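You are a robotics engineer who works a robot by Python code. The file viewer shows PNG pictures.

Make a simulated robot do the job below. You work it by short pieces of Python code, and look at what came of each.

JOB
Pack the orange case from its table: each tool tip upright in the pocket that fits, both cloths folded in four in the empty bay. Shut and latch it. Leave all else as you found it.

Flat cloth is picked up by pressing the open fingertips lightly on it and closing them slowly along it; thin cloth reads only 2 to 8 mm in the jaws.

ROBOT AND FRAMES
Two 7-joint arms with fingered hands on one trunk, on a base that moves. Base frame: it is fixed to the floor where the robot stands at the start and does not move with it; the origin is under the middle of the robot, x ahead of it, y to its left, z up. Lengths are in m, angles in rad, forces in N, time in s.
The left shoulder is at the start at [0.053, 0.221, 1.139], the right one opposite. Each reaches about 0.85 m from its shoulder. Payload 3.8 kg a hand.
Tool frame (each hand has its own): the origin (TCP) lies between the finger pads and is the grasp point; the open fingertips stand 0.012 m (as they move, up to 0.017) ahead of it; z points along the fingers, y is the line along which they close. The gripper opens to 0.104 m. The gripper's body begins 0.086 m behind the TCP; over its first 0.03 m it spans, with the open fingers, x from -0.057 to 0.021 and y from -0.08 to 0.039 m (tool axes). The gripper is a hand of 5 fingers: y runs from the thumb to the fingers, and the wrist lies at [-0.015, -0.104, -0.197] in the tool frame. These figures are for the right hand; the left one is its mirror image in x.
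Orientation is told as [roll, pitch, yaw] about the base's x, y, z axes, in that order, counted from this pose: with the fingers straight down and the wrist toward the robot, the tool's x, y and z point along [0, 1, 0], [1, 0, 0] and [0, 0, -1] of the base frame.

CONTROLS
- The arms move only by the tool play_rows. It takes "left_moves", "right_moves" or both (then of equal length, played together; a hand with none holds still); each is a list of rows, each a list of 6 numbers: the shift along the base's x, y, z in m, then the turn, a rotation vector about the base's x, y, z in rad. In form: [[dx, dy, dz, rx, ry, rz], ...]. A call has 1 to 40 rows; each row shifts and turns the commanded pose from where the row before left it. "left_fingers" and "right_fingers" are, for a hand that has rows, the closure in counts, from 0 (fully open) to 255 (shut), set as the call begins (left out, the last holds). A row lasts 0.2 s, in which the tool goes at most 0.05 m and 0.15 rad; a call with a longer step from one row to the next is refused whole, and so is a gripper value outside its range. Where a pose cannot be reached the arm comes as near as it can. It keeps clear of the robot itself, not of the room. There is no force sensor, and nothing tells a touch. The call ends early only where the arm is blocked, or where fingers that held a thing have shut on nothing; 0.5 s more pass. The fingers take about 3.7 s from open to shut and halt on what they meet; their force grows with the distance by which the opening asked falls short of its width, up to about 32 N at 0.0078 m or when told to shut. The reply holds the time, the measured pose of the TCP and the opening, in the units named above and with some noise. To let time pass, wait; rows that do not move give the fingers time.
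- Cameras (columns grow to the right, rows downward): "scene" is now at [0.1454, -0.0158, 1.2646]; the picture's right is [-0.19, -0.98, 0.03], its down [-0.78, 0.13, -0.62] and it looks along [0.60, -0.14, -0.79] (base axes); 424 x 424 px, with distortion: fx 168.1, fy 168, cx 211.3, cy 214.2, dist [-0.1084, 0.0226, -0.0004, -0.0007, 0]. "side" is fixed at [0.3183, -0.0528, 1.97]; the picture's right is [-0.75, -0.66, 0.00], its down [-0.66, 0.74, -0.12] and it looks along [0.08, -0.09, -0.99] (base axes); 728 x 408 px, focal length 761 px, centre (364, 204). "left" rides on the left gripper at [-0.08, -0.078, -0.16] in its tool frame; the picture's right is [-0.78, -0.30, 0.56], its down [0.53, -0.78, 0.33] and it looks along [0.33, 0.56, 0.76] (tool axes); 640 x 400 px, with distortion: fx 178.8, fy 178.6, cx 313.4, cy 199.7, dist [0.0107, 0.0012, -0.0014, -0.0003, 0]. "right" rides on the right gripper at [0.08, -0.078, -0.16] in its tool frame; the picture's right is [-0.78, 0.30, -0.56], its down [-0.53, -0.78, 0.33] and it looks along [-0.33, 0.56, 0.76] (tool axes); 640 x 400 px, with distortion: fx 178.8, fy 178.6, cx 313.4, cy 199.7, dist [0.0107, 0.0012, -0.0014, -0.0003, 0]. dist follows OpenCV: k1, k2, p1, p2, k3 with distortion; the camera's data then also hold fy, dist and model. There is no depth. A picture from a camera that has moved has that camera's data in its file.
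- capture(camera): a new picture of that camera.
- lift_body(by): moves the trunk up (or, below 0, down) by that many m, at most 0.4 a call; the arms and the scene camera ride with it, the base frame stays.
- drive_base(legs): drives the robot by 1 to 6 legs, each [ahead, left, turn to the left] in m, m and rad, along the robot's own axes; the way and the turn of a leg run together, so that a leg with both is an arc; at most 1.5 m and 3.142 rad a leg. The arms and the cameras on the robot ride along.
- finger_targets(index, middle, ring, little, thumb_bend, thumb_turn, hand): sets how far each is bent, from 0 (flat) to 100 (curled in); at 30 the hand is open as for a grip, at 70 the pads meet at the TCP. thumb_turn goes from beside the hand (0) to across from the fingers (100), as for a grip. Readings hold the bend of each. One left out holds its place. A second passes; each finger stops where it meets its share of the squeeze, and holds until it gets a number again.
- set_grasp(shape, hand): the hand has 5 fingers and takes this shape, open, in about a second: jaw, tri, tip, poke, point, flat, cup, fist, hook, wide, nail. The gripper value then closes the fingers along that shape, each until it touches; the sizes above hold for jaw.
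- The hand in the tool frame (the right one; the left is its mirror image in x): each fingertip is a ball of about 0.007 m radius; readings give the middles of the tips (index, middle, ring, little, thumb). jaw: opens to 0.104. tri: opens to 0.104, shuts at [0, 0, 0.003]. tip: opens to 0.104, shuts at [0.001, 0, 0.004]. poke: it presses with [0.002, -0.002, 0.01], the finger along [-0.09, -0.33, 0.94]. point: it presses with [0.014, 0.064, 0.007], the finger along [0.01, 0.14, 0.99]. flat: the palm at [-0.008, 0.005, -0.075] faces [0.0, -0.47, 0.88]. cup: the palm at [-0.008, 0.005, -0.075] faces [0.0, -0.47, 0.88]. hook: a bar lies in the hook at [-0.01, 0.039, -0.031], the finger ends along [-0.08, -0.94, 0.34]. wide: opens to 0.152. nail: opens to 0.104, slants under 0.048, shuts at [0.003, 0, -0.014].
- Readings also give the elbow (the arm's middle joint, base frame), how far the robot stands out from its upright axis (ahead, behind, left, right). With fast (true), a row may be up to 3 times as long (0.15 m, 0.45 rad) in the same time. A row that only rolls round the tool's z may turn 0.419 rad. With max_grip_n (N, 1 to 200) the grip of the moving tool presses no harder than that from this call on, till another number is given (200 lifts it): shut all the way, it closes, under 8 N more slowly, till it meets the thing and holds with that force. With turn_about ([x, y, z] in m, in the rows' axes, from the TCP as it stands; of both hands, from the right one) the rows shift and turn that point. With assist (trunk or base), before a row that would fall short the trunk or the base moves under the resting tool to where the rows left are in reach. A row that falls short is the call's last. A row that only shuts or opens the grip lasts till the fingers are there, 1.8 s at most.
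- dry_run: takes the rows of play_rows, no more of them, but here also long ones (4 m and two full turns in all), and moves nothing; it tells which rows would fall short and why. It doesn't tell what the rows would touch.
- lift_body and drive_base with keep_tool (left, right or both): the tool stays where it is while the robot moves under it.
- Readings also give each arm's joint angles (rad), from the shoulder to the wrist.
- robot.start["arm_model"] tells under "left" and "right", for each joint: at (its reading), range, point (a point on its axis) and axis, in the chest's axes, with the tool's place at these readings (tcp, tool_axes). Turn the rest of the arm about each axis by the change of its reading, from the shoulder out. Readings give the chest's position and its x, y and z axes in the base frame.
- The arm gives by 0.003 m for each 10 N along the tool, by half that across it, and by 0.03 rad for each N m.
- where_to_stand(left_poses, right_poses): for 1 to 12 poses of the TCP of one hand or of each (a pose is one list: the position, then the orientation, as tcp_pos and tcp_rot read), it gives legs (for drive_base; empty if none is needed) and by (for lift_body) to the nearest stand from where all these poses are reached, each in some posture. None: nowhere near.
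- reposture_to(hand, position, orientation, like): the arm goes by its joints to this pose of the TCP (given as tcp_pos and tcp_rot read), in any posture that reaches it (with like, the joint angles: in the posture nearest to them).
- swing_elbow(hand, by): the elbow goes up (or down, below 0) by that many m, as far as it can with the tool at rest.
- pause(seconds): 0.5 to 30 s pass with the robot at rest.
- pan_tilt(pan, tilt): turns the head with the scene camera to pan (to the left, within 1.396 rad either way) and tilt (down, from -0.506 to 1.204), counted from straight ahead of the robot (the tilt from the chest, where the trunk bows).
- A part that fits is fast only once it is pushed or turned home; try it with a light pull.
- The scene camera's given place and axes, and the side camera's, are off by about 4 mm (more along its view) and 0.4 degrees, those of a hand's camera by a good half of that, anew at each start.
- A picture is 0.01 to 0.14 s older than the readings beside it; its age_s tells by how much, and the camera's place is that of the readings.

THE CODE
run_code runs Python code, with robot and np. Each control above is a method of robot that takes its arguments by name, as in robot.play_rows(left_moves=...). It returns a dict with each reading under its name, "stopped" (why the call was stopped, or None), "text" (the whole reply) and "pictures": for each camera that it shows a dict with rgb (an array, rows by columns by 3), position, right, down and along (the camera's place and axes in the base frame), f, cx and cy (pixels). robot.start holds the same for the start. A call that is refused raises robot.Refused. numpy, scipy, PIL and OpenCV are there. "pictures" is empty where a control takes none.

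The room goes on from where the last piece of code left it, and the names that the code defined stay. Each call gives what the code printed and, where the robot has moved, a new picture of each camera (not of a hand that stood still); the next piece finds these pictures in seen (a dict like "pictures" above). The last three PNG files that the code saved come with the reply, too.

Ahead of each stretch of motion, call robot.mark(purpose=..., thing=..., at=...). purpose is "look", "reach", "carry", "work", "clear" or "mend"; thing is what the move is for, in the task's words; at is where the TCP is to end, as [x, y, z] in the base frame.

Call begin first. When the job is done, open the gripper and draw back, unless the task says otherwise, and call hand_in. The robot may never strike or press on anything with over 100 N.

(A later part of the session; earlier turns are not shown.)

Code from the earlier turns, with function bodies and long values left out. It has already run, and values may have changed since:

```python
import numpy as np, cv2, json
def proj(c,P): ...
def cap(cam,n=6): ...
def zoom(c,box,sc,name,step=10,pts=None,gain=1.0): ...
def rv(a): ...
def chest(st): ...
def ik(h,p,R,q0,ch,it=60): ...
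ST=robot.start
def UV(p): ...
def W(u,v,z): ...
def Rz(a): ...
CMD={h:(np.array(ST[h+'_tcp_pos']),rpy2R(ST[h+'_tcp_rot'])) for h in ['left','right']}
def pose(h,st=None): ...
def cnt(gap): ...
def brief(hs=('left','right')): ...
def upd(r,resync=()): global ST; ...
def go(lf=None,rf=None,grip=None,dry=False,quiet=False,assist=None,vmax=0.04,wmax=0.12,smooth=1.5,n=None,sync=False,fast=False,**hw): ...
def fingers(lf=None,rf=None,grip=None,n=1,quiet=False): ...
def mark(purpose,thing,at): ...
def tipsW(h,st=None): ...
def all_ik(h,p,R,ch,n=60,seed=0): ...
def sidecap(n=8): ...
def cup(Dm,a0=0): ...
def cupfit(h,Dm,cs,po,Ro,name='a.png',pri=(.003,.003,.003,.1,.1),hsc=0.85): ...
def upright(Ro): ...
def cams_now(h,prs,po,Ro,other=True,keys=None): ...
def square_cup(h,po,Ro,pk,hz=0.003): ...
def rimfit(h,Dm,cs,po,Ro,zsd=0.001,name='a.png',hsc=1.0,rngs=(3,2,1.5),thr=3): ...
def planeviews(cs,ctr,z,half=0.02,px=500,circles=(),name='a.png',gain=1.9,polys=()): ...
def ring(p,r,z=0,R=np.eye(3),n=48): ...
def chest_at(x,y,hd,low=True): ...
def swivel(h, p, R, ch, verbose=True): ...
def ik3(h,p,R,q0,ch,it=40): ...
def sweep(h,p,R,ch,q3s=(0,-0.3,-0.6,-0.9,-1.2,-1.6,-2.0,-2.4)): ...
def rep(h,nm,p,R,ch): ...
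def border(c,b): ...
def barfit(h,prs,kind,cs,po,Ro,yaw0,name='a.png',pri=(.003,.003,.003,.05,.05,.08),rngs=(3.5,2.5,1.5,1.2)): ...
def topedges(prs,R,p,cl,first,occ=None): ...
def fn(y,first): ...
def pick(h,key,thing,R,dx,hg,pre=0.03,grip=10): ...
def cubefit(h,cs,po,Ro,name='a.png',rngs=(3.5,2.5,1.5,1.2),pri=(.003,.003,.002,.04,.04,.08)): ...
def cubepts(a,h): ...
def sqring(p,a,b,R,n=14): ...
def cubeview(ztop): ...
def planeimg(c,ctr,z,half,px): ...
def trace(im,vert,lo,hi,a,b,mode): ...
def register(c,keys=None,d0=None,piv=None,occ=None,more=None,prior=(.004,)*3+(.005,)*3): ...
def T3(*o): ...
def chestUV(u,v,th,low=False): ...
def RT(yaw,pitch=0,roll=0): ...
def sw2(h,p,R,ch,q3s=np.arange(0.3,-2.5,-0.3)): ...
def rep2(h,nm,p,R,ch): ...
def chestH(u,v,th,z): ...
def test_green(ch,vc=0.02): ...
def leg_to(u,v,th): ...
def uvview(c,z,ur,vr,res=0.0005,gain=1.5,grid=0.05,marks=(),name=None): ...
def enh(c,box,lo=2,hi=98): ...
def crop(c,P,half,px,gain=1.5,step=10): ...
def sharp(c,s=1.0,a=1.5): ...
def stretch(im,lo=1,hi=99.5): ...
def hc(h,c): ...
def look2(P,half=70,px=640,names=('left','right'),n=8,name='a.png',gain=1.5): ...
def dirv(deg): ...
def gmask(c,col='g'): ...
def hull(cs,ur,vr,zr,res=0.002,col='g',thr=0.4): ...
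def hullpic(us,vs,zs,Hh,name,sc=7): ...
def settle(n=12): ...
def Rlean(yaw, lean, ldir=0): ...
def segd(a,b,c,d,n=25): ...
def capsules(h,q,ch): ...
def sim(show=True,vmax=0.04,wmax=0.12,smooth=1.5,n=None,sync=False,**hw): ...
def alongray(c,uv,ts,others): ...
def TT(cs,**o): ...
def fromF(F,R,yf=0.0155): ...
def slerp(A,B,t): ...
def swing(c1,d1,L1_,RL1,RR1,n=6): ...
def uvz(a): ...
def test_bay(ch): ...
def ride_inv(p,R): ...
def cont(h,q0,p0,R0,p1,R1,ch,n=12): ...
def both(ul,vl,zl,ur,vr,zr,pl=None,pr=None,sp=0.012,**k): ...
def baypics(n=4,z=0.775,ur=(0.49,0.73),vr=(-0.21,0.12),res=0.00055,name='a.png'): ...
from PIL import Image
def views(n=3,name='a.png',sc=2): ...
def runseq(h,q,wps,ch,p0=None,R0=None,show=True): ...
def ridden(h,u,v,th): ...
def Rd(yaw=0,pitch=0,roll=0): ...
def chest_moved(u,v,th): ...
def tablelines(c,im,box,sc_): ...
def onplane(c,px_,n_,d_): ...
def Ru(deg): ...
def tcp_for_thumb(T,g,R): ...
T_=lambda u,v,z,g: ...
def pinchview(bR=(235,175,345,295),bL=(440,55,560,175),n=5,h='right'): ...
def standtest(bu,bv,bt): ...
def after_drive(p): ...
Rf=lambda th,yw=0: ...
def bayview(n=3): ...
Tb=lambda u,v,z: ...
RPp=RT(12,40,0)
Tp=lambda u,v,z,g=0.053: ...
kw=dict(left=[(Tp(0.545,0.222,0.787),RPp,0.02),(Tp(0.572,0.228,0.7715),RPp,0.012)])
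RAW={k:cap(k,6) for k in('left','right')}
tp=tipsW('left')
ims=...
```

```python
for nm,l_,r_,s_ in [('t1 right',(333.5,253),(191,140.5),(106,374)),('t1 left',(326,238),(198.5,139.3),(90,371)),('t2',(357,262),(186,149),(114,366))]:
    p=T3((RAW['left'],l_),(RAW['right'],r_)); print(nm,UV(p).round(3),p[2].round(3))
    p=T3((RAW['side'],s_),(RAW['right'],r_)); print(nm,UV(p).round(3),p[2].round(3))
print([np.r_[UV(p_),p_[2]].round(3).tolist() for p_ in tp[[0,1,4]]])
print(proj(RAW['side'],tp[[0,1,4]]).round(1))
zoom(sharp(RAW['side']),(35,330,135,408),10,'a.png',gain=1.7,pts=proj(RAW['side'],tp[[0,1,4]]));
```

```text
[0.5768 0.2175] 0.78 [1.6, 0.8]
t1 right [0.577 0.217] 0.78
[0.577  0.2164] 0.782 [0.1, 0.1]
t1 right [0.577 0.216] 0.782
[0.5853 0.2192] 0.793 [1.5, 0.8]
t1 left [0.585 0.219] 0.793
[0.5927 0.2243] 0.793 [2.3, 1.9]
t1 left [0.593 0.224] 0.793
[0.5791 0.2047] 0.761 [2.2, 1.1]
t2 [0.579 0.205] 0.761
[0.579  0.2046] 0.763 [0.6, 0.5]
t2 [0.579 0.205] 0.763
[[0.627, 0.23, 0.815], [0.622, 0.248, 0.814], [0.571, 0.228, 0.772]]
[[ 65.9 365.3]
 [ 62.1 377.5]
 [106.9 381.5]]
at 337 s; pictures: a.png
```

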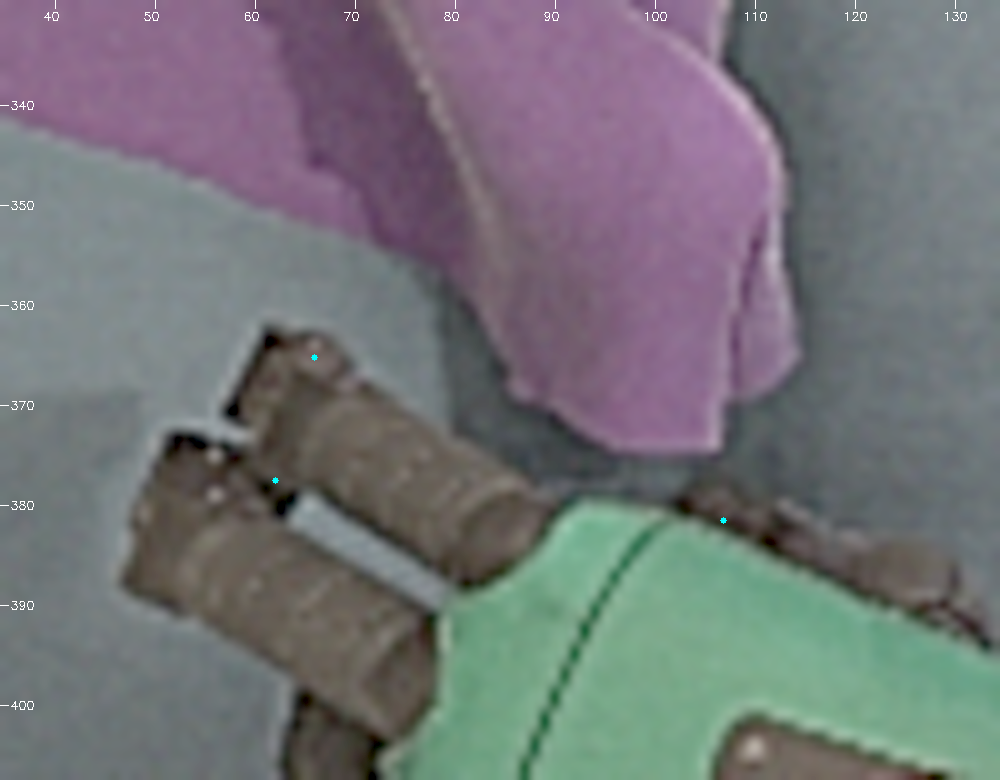

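```python
kw=dict(left=[(Tp(0.586,0.229,0.771),RPp,0.008),(Tp(0.603,0.210,0.772),RPp,0.008)])
go(smooth=1.0,quiet=True,**kw)
go(left=[(W(0.611,0.209,0.797),RPp,0.002)],lf=255,grip=7,quiet=True)
print(ST['left_finger_gap'],ST['left_fingertips'],ST['time_s'])
if ST['left_finger_gap']>0.006: fingers(lf=255,grip=7)
RAW={k:cap(k,4) for k in('left','right')}
ims=[zoom(sharp(RAW['left']),(270,170,390,290),7,'a.png',gain=1.7), zoom(sharp(RAW['right']),(165,115,245,195),10.5,'a.png',gain=1.7)]
Image.fromarray(np.hstack([ims[0][:840],ims[1][:840]])).save('a.png')
```

```text
0.0 [[-0.0086, 0.0028, 0.0046], [0.0095, 0.001, 0.0046], [0.025, -0.0041, -0.0664], [0.0371, -0.0043, -0.0708], [0.0002, -0.0047, 0.0038]] 343.5
at 344 s; pictures: scene, left, side, a.png
```

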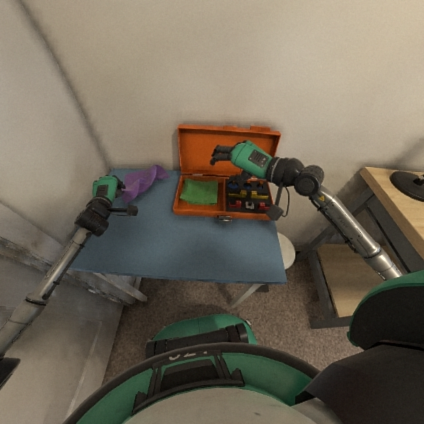

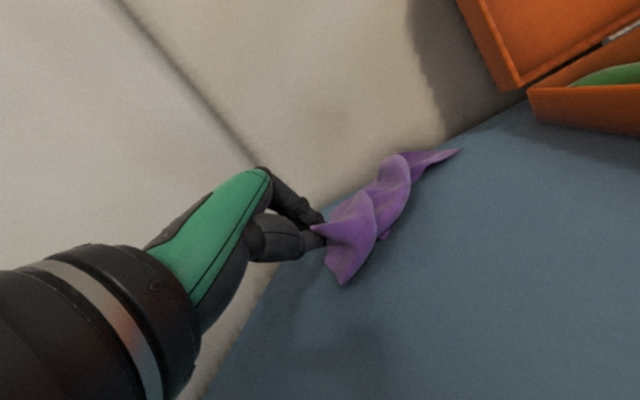

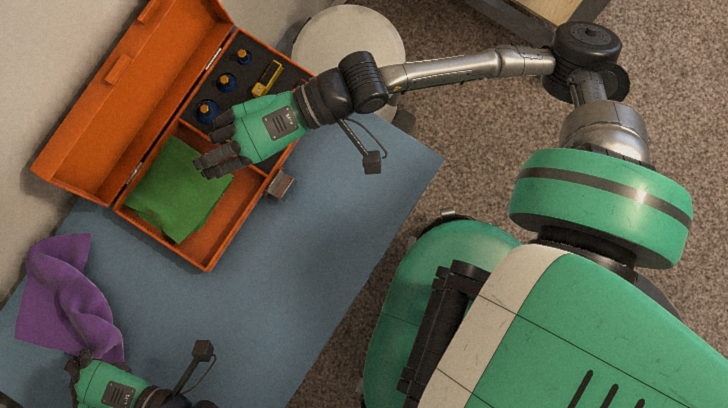

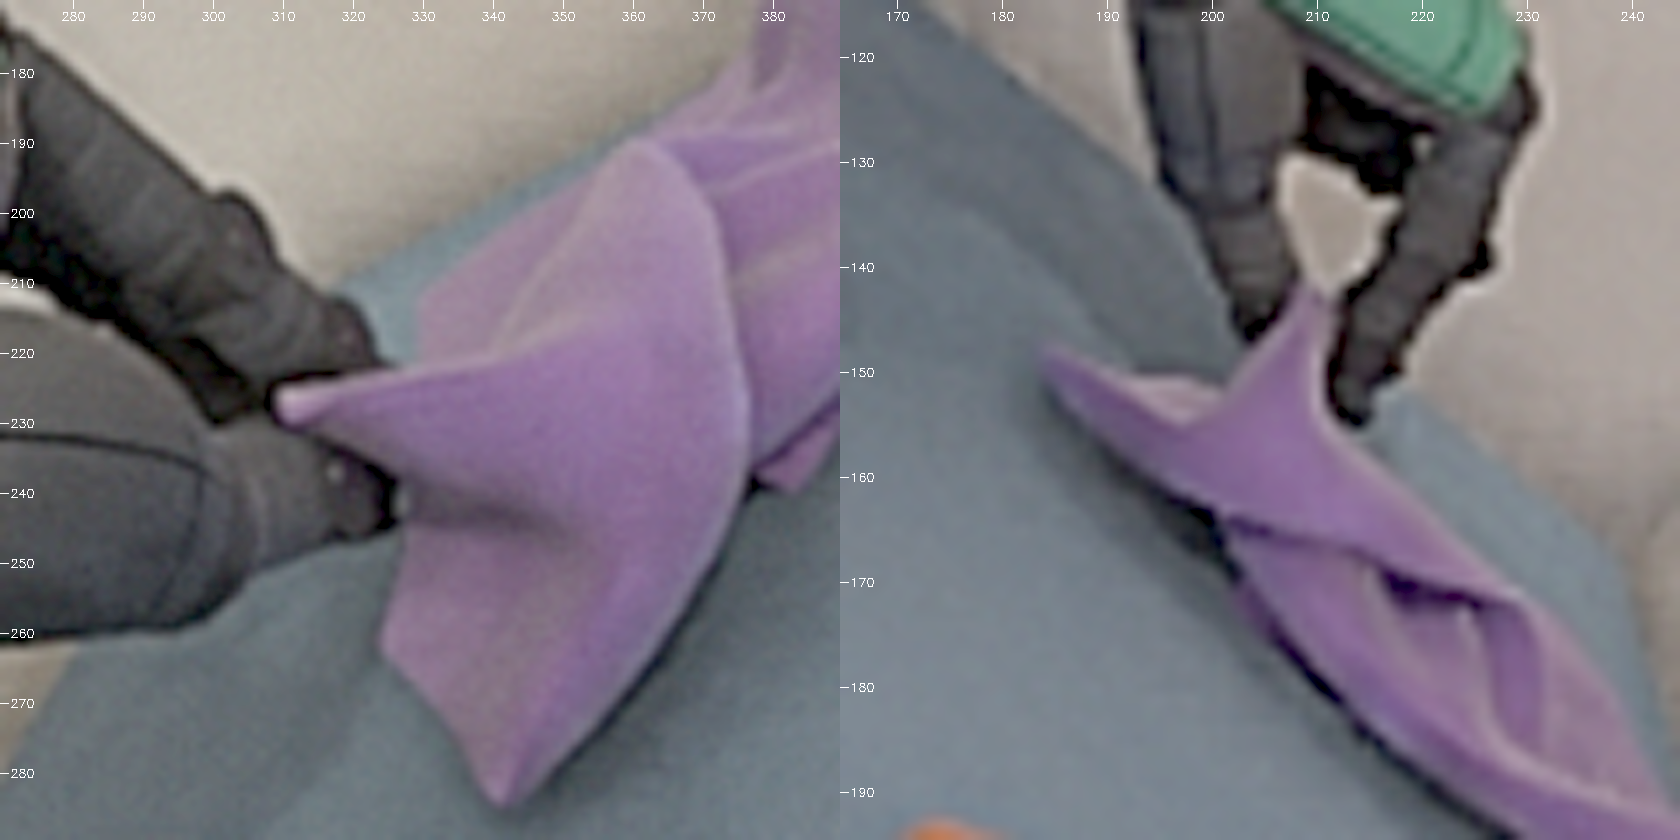

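```python
mark('carry','purple cloth',W(0.58,0.14,1.10))
kw=dict(left=[(W(0.610,0.200,0.87),RT(12,34,0),0.018)])
sim(**kw); go(**kw)
print(ST['left_fingertips'])
RAW={k:cap(k,3) for k in('left','right')}
ims=[zoom(sharp(RAW['left']),(270,150,450,330),4.67,'a.png',gain=1.7), zoom(sharp(RAW['right']),(175,105,285,215),7.64,'a.png',gain=1.7)]
Image.fromarray(np.hstack([ims[0][:840],ims[1][:840]])).save('a.png')
```

```text
left N 6 err 0.0000 q [ 0.56  0.7  -0.53  1.91 -0.01 -0.86  0.85] elbow [0.11 0.29] 0.91 wrist [0.41 0.17] 0.98
arm-arm (0.213, 5, 'cam', 'fing') left max v 0.363 lowest over table (0.823, 0, 'left', 'palm')
left tcp [0.5718 0.2929 0.8697] uv [0.6106 0.1998] rpy [  0.3 -34.   20.9] err mm [ 0.6 -0.1 -0.3] gap 0.0 elb [0.0659 0.296  0.9071] v=0.282 q [0.557, 0.689, -0.518, 1.911, -0.009, -0.86, 0.834]
t 345.3 chest [0.0741, -0.1267, 1.1227] base [0.0539, -0.1334, 0.377] stopped: None
[[-0.0098, 0.004, 0.0048], [0.0095, 0.001, 0.0046], [0.025, -0.0041, -0.0664], [0.0371, -0.0043, -0.0708], [0.0002, -0.0047, 0.0038]]
at 345 s; pictures: scene, left, side, a.png
```

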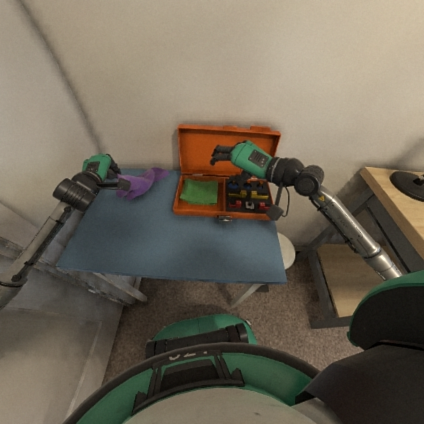

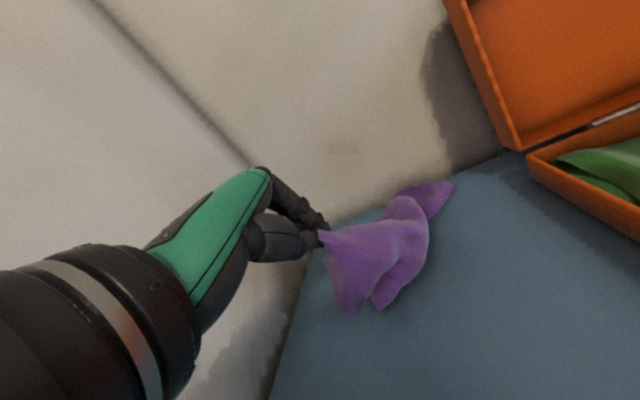

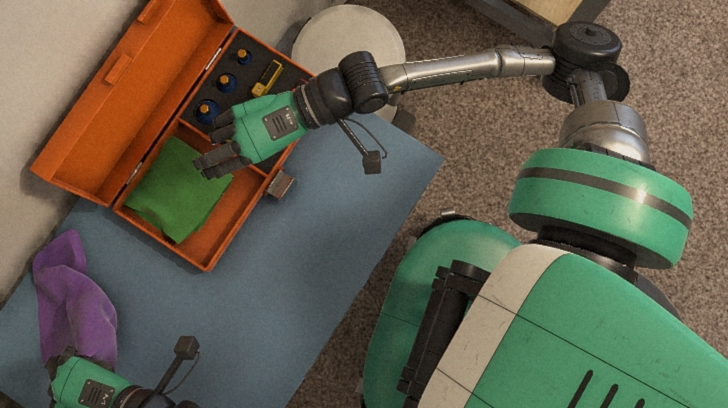

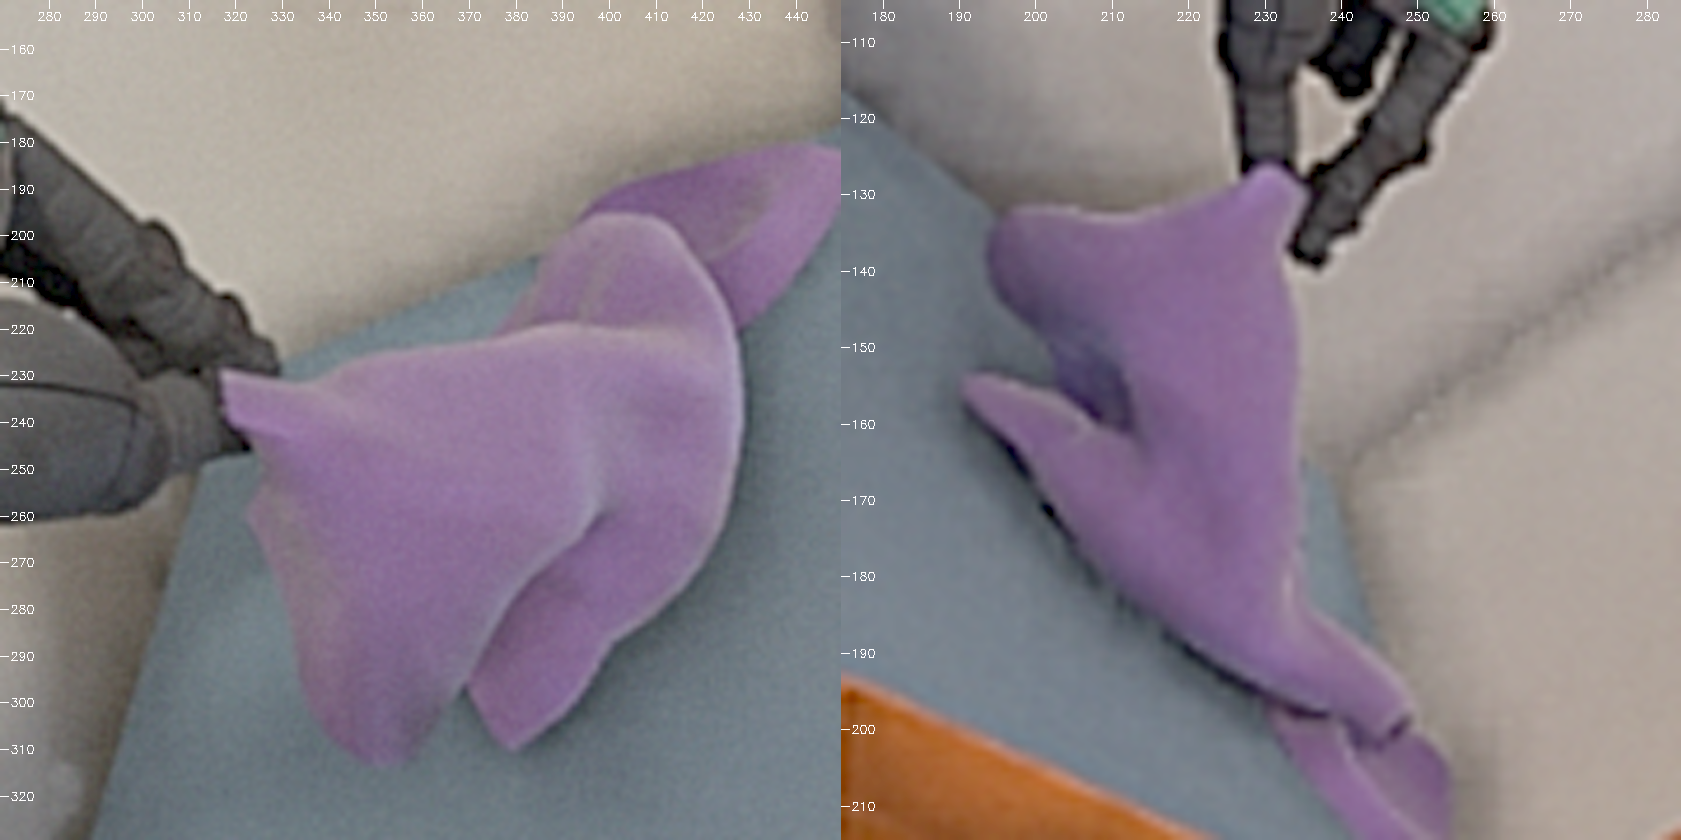

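```python
kw=dict(left=[(W(0.585,0.16,0.97),RT(10,28,-8),0.025),(W(0.535,0.10,1.085),RT(6,22,-15),0.025)])
sim(**kw); go(**kw)
print(ST['left_fingertips'])
RAW=views(3,'a.png')
ims=[zoom(sharp(RAW['side']),(40,228,220,408),4,'c.png',gain=1.5), zoom(sharp(RAW['scene']),(85,95,205,215),6,'c.png',gain=1.5)]
Image.fromarray(np.hstack(ims)).save('c.png')
```

```text
left N 12 err 0.0000 q [ 1.03  0.69 -0.4   2.18  0.78 -1.48  0.76] elbow [0.19 0.3 ] 0.98 wrist [0.36 0.15] 1.22
arm-arm (0.211, 1, 'cam', 'fing') left max v 0.386 lowest over table (0.903, 0, 'left', 'palm')
left tcp [0.5129 0.183  1.085 ] uv [0.5352 0.1005] rpy [-14.7 -22.   15.1] err mm [0.1 0.5 0. ] gap 0.0 elb [0.1411 0.331  0.987 ] v=0.305 q [1.04, 0.7, -0.41, 2.176, 0.785, -1.477, 0.764]
t 348.2 chest [0.074, -0.1268, 1.1233] base [0.0539, -0.1334, 0.377] stopped: None
[[-0.0089, 0.0029, 0.0037], [0.0095, 0.001, 0.0046], [0.025, -0.0041, -0.0664], [0.0371, -0.0043, -0.0708], [0.0002, -0.0047, 0.0038]]
at 351 s; pictures: scene, left, side, a.png, c.png
```

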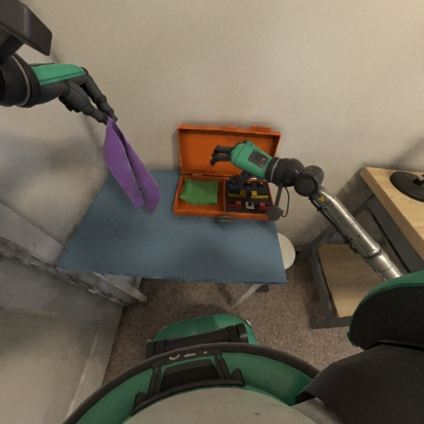

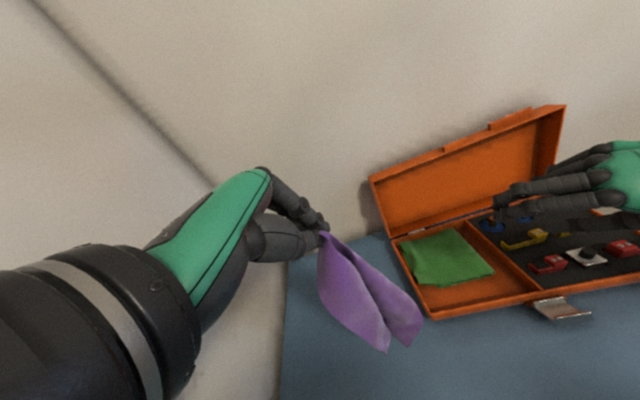

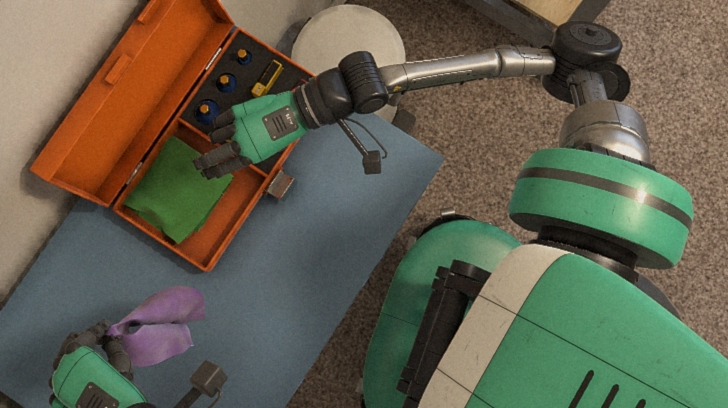

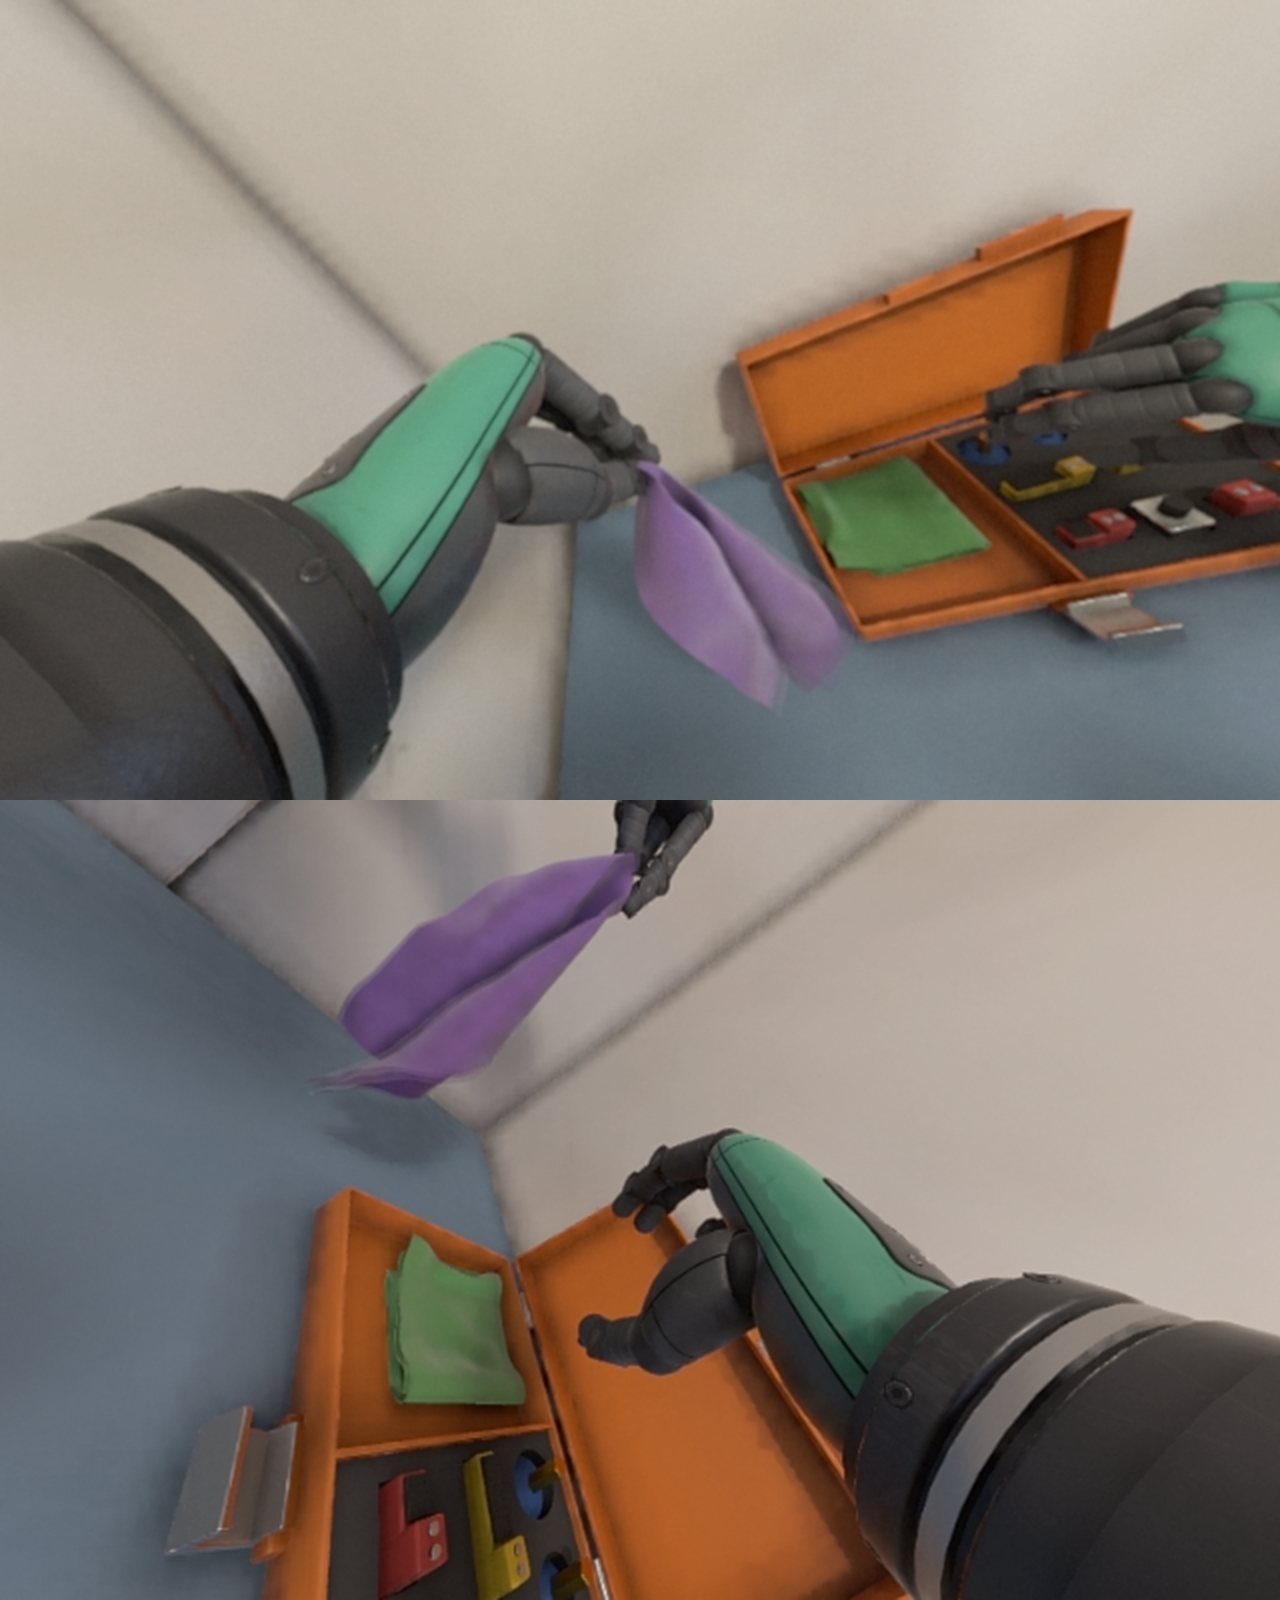

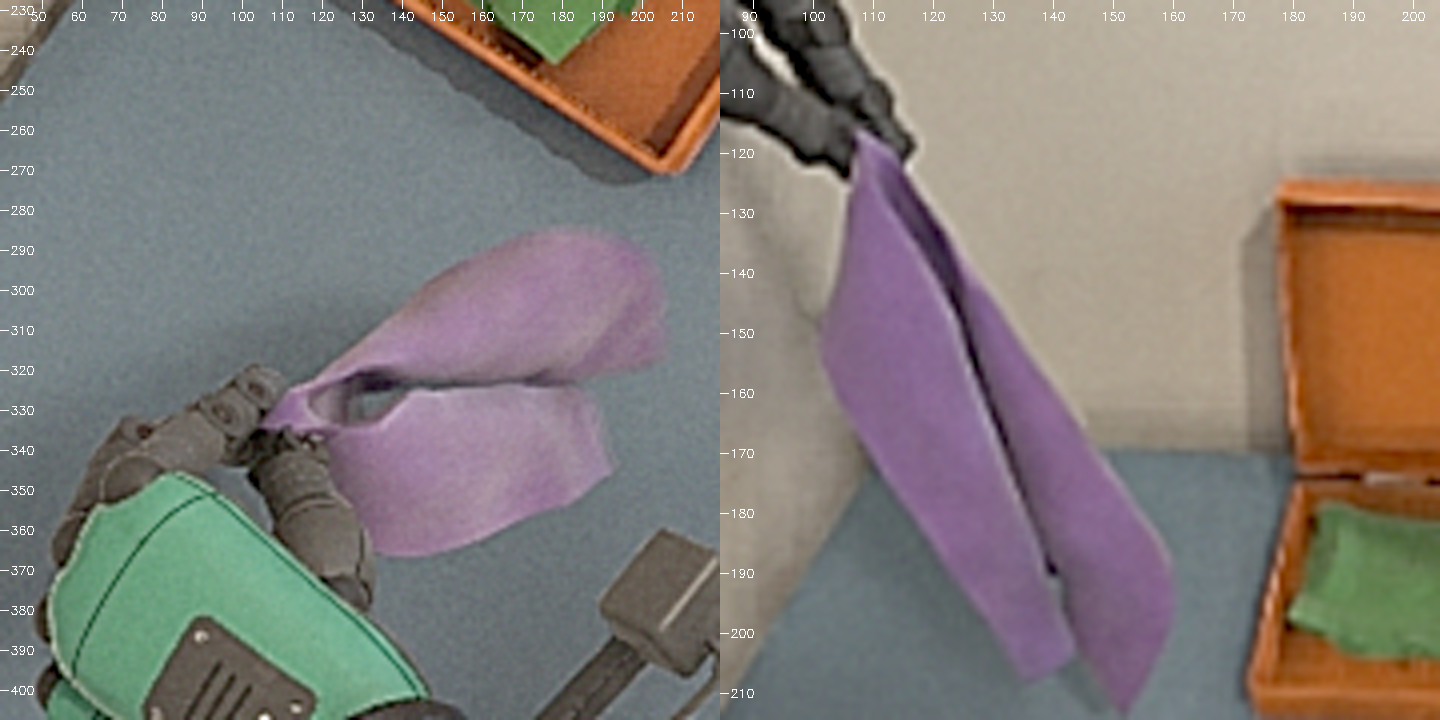

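```python
RAW={k:cap(k,3) for k in('left','right','scene')}; RAW['side']=sidecap(3)
ims=[zoom(sharp(RAW['left']),(300,215,445,360),5.5,'a.png',gain=1.7), zoom(sharp(RAW['right']),(140,0,340,160),5,'a.png',gain=1.7)]
Image.fromarray(np.hstack([ims[0][:797],ims[1][:797]])).save('a.png')
ims=[zoom(sharp(RAW['side']),(90,260,220,390),6,'c.png',gain=1.5), zoom(sharp(RAW['scene']),(80,100,200,230),6,'c.png',gain=1.5)]
Image.fromarray(np.hstack(ims)).save('c.png')
```

```text
at 352 s; pictures: a.png, c.png
```

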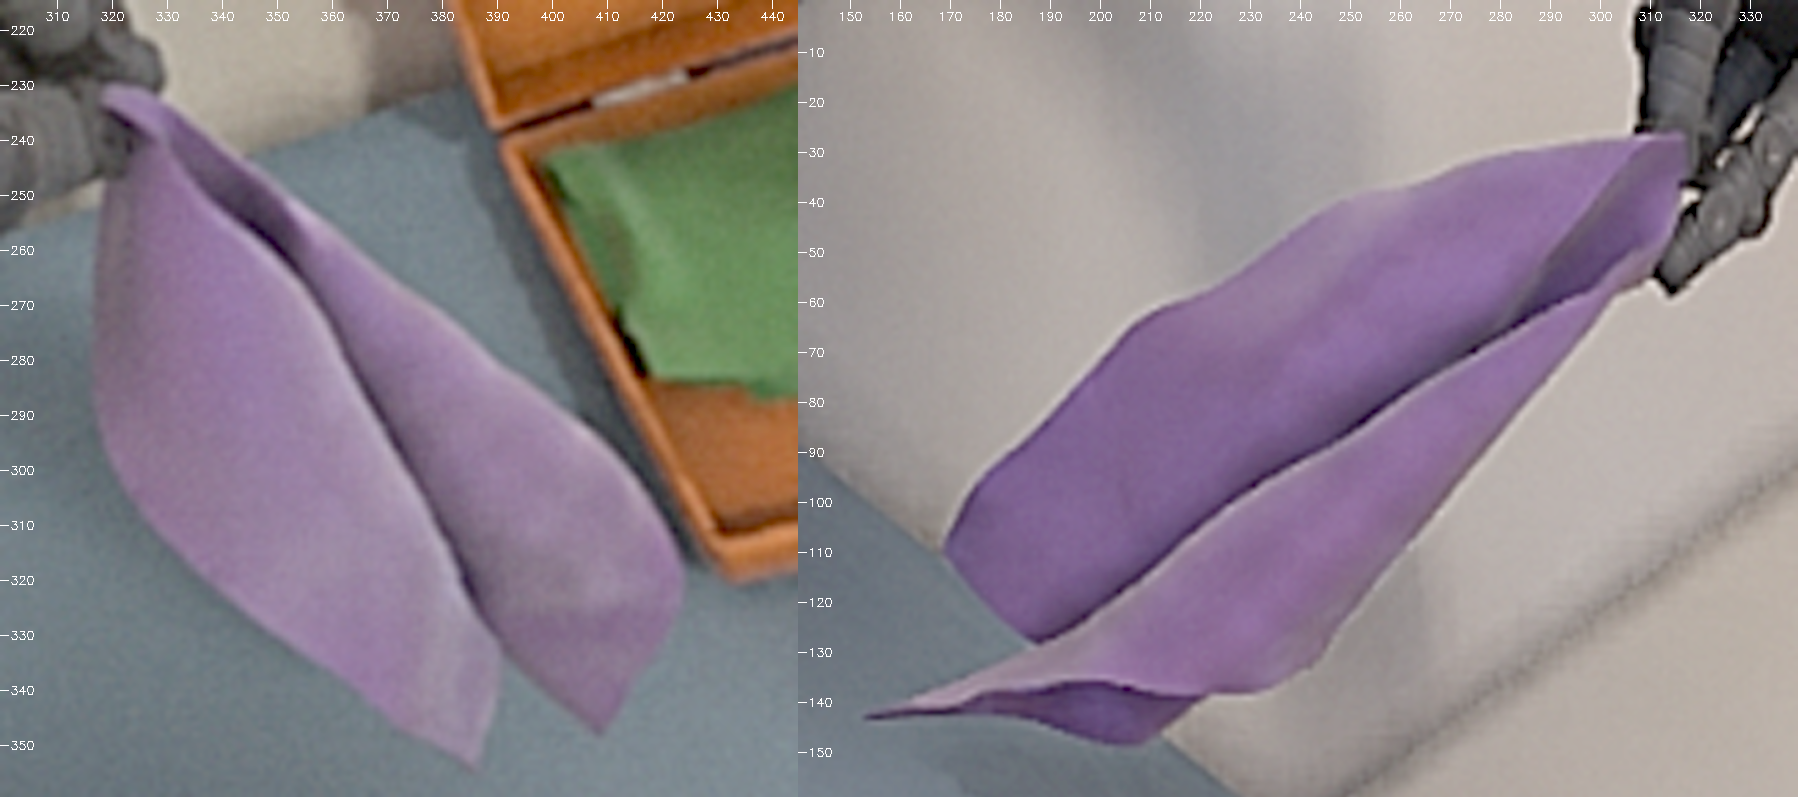

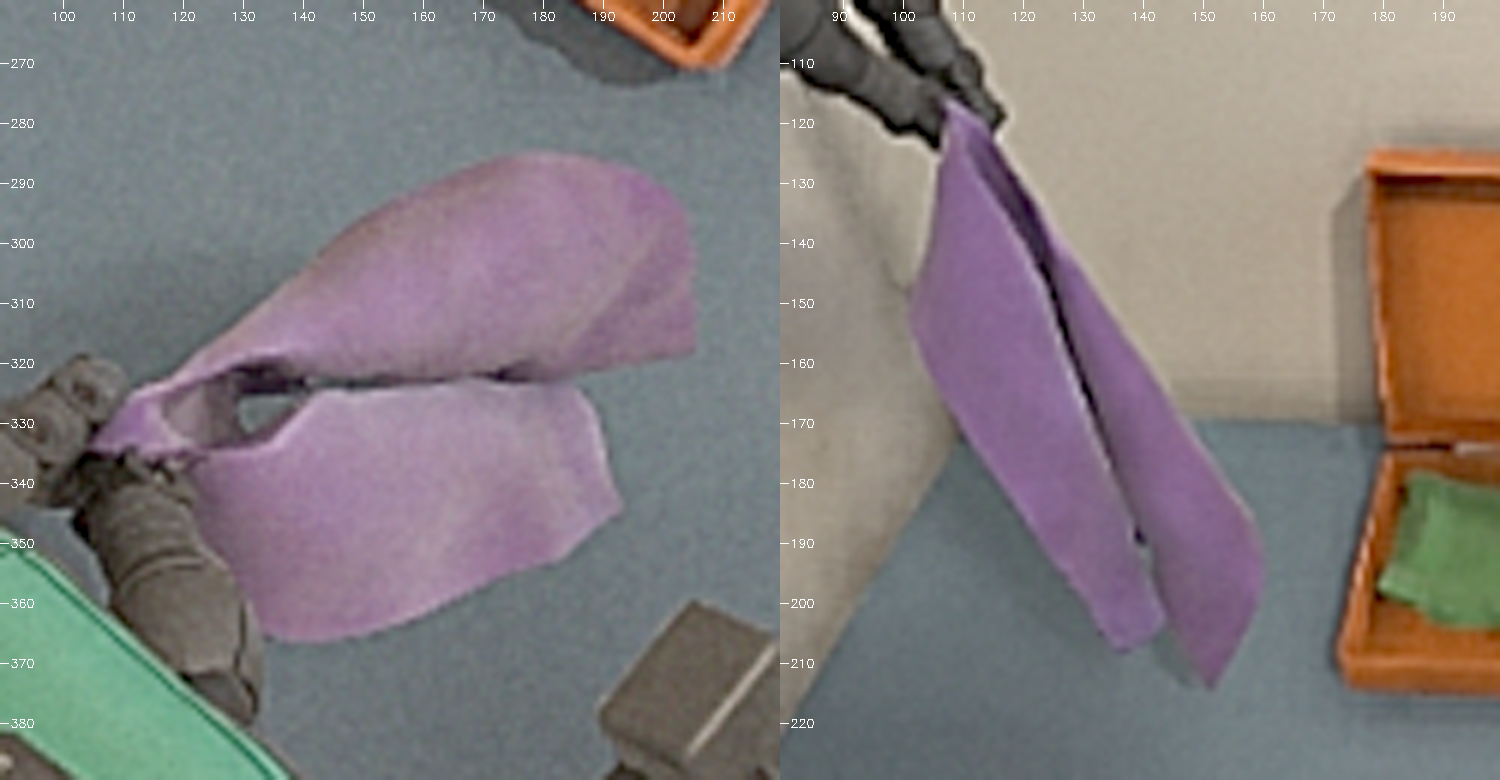

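```python
top=pose('left')[0]
for nm,o in [('far tip',dict(left=(409,348),right=(153,143),side=(205,318),scene=(151,214))),('near tip',dict(left=(386,354),right=(169,109),side=(193,344),scene=(136,208))),('near tip2',dict(left=(391,332),right=(187,128),side=(187,325),scene=(143,203))),('bulge',dict(left=(318,295),right=(250,38),side=(135,366),scene=(101,153))),('far side',dict(left=(424,318),right=(207,149),side=(200,292),scene=(160,192))),('apex',dict(left=(319,232),right=(316,26),side=(105,334),scene=(107,116)))]:
    p=TT(RAW,**o); print(nm,UV(p).round(3),p[2].round(3),'dist',np.linalg.norm(p-top).round(3))
```

```text
[0.4927 0.0589] 0.813 [2.7, 1.5, 0.7, 1.1]
far tip [0.493 0.059] 0.813 dist 0.279
[0.4811 0.0922] 0.856 [2.6, 2.0, 1.8, 0.9]
near tip [0.481 0.092] 0.856 dist 0.236
[0.5049 0.0753] 0.855 [1.6, 3.7, 1.8, 0.3]
near tip2 [0.505 0.075] 0.855 dist 0.233
[0.4977 0.1268] 1.023 [5.4, 8.6, 1.2, 3.5]
bulge [0.498 0.127] 1.023 dist 0.077
[0.5161 0.0206] 0.877 [8.6, 8.7, 5.1, 4.2]
far side [0.516 0.021] 0.877 dist 0.223
[0.5223 0.0917] 1.104 [3.3, 5.4, 7.4, 1.5]
apex [0.522 0.092] 1.104 dist 0.024
at 352 s; pictures: none, as the robot has not moved
```

```python
def Rshake(D,up=10,tilt=0):
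    # right/left hand pointing along heading D (deg from u), raised by 'up'; right hand: thumb left, index on top
    z=uvz([np.cos(np.radians(D))*np.cos(np.radians(up)),np.sin(np.radians(D))*np.cos(np.radians(up)),np.sin(np.radians(up))])
    y=uvz([np.sin(np.radians(D)),-np.cos(np.radians(D)),0]); R=np.c_[np.cross(y,z),y,z]
    return R@rv([0,0,np.radians(tilt)])
x,y,hd=ST['robot x, y, heading']; b_=UV(np.array([x,y,0])); ch=chestH(b_[0],b_[1],np.degrees(hd)-9,1.196)
up=np.array([0,0,0.073])
for yw,pl in [(55,W(0.54,0.08,1.17)),(65,W(0.54,0.08,1.17)),(55,W(0.54,0.03,1.17))]:
    runseq('left',np.array(ST['left_joint angles']),[('rot',pl,Rz(np.radians(yw))@CMD['left'][1])],ch,CMD['left'][0]+up,CMD['left'][1])
for D in (10,0,-15):
    Rs=Rshake(D,10); pX=W(0.537,0.03,0.918)
    runseq('right',np.array(ST['right_joint angles']),[('via',W(0.50,-0.08,0.95),RT(15,60,30)),('pre',pX-0.06*Rs[:,2],Rs),('pinch',pX,Rs)],ch,CMD['right'][0]+up,CMD['right'][1])
```

```text
l rot     err 0.000 0.00 q [ 1.93  0.51 -1.54  1.87  0.8  -1.97  1.98] elb [0.24 0.25] 1.27 wr [ 0.4  -0.03] 1.3 wr_ch [0.38 0.02 0.14] el_ch [0.29 0.34 0.1 ]
   l rot     err 0.000 0.00 q [ 2.13  0.39 -1.77  1.75  1.04 -1.97  2.19] elb [0.25 0.22] 1.32 wr [ 0.42 -0.06] 1.3 wr_ch [ 0.39 -0.    0.14] el_ch [0.28 0.31 0.15]
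   l rot     err 0.000 0.00 q [ 2.05  0.35 -1.64  1.8   0.94 -1.96  2.1 ] elb [0.26 0.21] 1.3 wr [ 0.4  -0.08] 1.3 wr_ch [ 0.37 -0.03  0.14] el_ch [0.29 0.29 0.13]
   r via     err 0.000 0.00 q [-0.19  0.33 -0.35  2.12 -2.22 -0.02  2.68] elb [ 0.08 -0.44] 0.92 wr [ 0.34 -0.24] 0.94 wr_ch [ 0.31 -0.16 -0.23] el_ch [ 0.01 -0.31 -0.28]
   r pre     err 0.042 0.20 q [ 0.16 -0.27 -0.92  1.41 -1.72 -1.56  2.98] elb [ 0.13 -0.24] 0.92 wr [0.26 0.06] 0.92 wr_ch [ 0.29  0.14 -0.25] el_ch [ 0.1  -0.12 -0.27]
   r pinch   err 0.046 0.20 q [ 0.46 -0.18 -1.05  1.32 -1.39 -1.7   2.98] elb [ 0.21 -0.25] 0.94 wr [0.31 0.07] 0.93 wr_ch [ 0.34  0.14 -0.23] el_ch [ 0.18 -0.14 -0.25]
   r via     err 0.000 0.00 q [-0.19  0.33 -0.35  2.12 -2.22 -0.02  2.68] elb [ 0.08 -0.44] 0.92 wr [ 0.34 -0.24] 0.94 wr_ch [ 0.31 -0.16 -0.23] el_ch [ 0.01 -0.31 -0.28]
   r pre     err 0.055 0.21 q [ 0.32 -0.24 -1.05  1.31 -1.59 -1.82  2.97] elb [ 0.17 -0.24] 0.93 wr [0.26 0.08] 0.92 wr_ch [ 0.3   0.16 -0.25] el_ch [ 0.14 -0.13 -0.26]
   r pinch   err 0.065 0.21 q [ 0.4  -0.24 -0.95  1.26 -1.57 -1.75  2.97] elb [ 0.19 -0.23] 0.93 wr [0.32 0.07] 0.93 wr_ch [ 0.35  0.14 -0.24] el_ch [ 0.16 -0.13 -0.25]
   r via     err 0.000 0.00 q [-0.19  0.33 -0.35  2.12 -2.22 -0.02  2.68] elb [ 0.08 -0.44] 0.92 wr [ 0.34 -0.24] 0.94 wr_ch [ 0.31 -0.16 -0.23] el_ch [ 0.01 -0.31 -0.28]
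   r pre     err 0.082 0.31 q [ 0.31 -0.28 -0.96  1.26 -1.68 -1.85  2.97] elb [ 0.17 -0.23] 0.93 wr [0.28 0.08] 0.91 wr_ch [ 0.32  0.16 -0.26] el_ch [ 0.14 -0.12 -0.26]
   r pinch   err 0.077 0.28 q [ 0.45 -0.28 -0.92  1.18 -1.57 -1.85  2.97] elb [ 0.2  -0.22] 0.94 wr [0.34 0.08] 0.93 wr_ch [ 0.37  0.15 -0.24] el_ch [ 0.18 -0.12 -0.24]
at 352 s; pictures: none, as the robot has not moved
```

```python
BU,BV,BT=-0.225,-0.215,2
RLc=RT(4,22,-15)
pc,Rc=ride_inv(W(0.385,-0.085,1.10),RLc); print(UV(pc),pc[2])
kw=dict(left=[(pc,Rc,0.02)]); out=sim(**kw)
ch=chest_moved(BU,BV,BT); pr,Rr_=ridden('right',BU,BV,BT); print('right rides to',UV(pr),pr[2])
q=ik('left',pc,Rc,np.array(ST['left_joint angles']),chest(ST))[0]
runseq('left',q,[('edge',W(0.335,-0.08,0.965),RT(4,22,-15)),('out',W(0.47,-0.07,0.87),RT(4,22,-15)),('rel',W(0.48,-0.07,0.80),RT(4,15,-10)),('up',W(0.40,-0.02,0.88),RT(-5,35,-5)),('preY',W(0.26,-0.07,0.74),RT(-20,65,0))],ch,W(0.385,-0.085,1.10),RLc)
runseq('right',np.array(ST['right_joint angles']),[('via',W(0.27,-0.28,0.82),RT(45,60,-5)),('preX',W(0.27,-0.17,0.72),RT(25,70,0)),('pull',W(0.30,-0.30,0.78),RT(15,55,10)),('hang',W(0.268,-0.335,0.98),RT(0,22,20))],ch,pr,Rr_);
```

```text
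[0.608  0.0998] 1.1
left N 6 err 0.0000 q [ 1.22  0.53 -0.56  1.91  0.59 -1.49  0.82] elbow [0.24 0.27] 1.01 wrist [0.43 0.12] 1.23
arm-arm (0.23, 2, 'thumb', 'fing') left max v 0.381 lowest over table (0.955, 5, 'right', 'fore')
right rides to [ 0.3047 -0.3343] 0.94
   l edge    err 0.000 0.00 q [ 0.8   0.72 -0.59  2.18  0.41 -1.28  0.97] elb [-0.03  0.19] 0.94 wr [ 0.16 -0.03] 1.1 wr_ch [0.37 0.17 0.04] el_ch [ 0.22  0.4  -0.14]
   l out     err 0.000 0.00 q [ 0.92  0.51 -0.71  1.54  0.37 -0.87  0.8 ] elb [0.02 0.14] 0.94 wr [ 0.3  -0.02] 1.0 wr_ch [ 0.52  0.18 -0.03] el_ch [ 0.26  0.35 -0.14]
   l rel     err 0.000 0.00 q [ 0.96  0.41 -0.78  1.32  0.35 -0.87  0.76] elb [0.03 0.11] 0.94 wr [ 0.33 -0.03] 0.96 wr_ch [ 0.56  0.16 -0.07] el_ch [ 0.28  0.32 -0.14]
   l up      err 0.000 0.00 q [ 0.63  0.81 -0.63  1.93  0.14 -0.71  0.88] elb [-0.07  0.21] 0.93 wr [0.21 0.03] 0.98 wr_ch [ 0.44  0.23 -0.07] el_ch [ 0.19  0.42 -0.16]
   l preY    err 0.000 0.00 q [-0.21 -0.01  0.02  1.72 -0.76  0.6   0.75] elb [-0.26  0.  ] 0.83 wr [0.06 0.02] 0.73 wr_ch [ 0.33  0.23 -0.34] el_ch [ 0.01  0.22 -0.29]
   r via     err 0.000 0.00 q [-0.13  0.29 -0.13  1.97 -1.16  0.45  1.39] elb [-0.21 -0.52] 0.84 wr [ 0.11 -0.44] 0.83 wr_ch [ 0.35 -0.23 -0.24] el_ch [ 0.03 -0.3  -0.28]
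   r preX    err 0.000 0.00 q [-0.11 -0.34 -0.07  1.41 -0.76  0.75  0.36] elb [-0.21 -0.34] 0.84 wr [ 0.08 -0.28] 0.69 wr_ch [ 0.35 -0.07 -0.38] el_ch [ 0.04 -0.12 -0.28]
   r pull    err 0.000 0.00 q [-0.12  0.26 -0.22  1.91 -0.77  0.09  1.05] elb [-0.21 -0.51] 0.84 wr [ 0.1 -0.4] 0.8 wr_ch [ 0.35 -0.2  -0.26] el_ch [ 0.03 -0.29 -0.29]
   r hang    err 0.000 0.00 q [ 0.56  0.98 -0.37  2.48  0.55 -1.22  1.1 ] elb [-0.06 -0.67] 0.97 wr [ 0.1  -0.42] 1.11 wr_ch [ 0.3  -0.21  0.04] el_ch [ 0.15 -0.46 -0.13]
at 352 s; pictures: none, as the robot has not moved
```

```python
mark('carry','purple cloth',W(0.385,-0.14,1.10))
pc,Rc=ride_inv(W(0.385,-0.135,1.10),Rz(np.radians(0))@RLc); print(UV(pc),pc[2])
kw=dict(left=[(pc,Rc,0.02)]); sim(**kw); go(**kw)
leg=leg_to(BU,BV,BT); print(leg)
r=robot.drive_base(legs=[leg]); upd(r,resync=['left','right']); print(r['stopped']); brief()
print(ST['left_fingertips'])
```

```text
[0.6172 0.0507] 1.1
left N 7 err 0.0000 q [ 1.28  0.43 -0.66  1.88  0.51 -1.53  0.89] elbow [0.27 0.25] 1.01 wrist [0.44 0.07] 1.23
arm-arm (0.19, 6, 'thumb', 'fing') left max v 0.380 lowest over table (0.928, 4, 'left', 'elbow')
left tcp [0.6018 0.1468 1.0991] uv [0.6174 0.0509] rpy [-15.  -22.1  23.7] err mm [ 0.1  0.2 -0.9] gap 0.0 elb [0.225  0.284  1.0132] v=0.245 q [1.274, 0.426, -0.653, 1.881, 0.501, -1.527, 0.892]
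t 354.0 chest [0.074, -0.1269, 1.1233] base [0.0539, -0.1334, 0.377] stopped: None
[-0.2651659232089775, -0.04155988039041138, -0.18501378228062376]
None
left tcp [ 0.4039 -0.0719  1.0976] uv [ 0.3877 -0.1342] rpy [-15.  -22.   13.2] err mm [0. 0. 0.] gap 0.0 elb [0.056 0.131 1.012] v=0.121 q [1.272, 0.426, -0.653, 1.883, 0.499, -1.527, 0.892]
right tcp [ 0.3568 -0.2819  0.9378] uv [ 0.3083 -0.3342] rpy [-23.  -38.8  71.4] err mm [0. 0. 0.] gap 0.0543 elb [-0.0049 -0.6579  0.92  ] v=-0.649 q [0.223, 0.84, -0.143, 2.218, -1.993, 0.571, 2.604]
t 356.1 chest [-0.1648, -0.245, 1.1232] base [-0.1834, -0.2517, 0.205] stopped: None
[[-0.0089, 0.0029, 0.0037], [0.0095, 0.001, 0.0046], [0.025, -0.0041, -0.0664], [0.0371, -0.0043, -0.0708], [0.0002, -0.0047, 0.0038]]
at 356 s; pictures: scene, right, left, side
```

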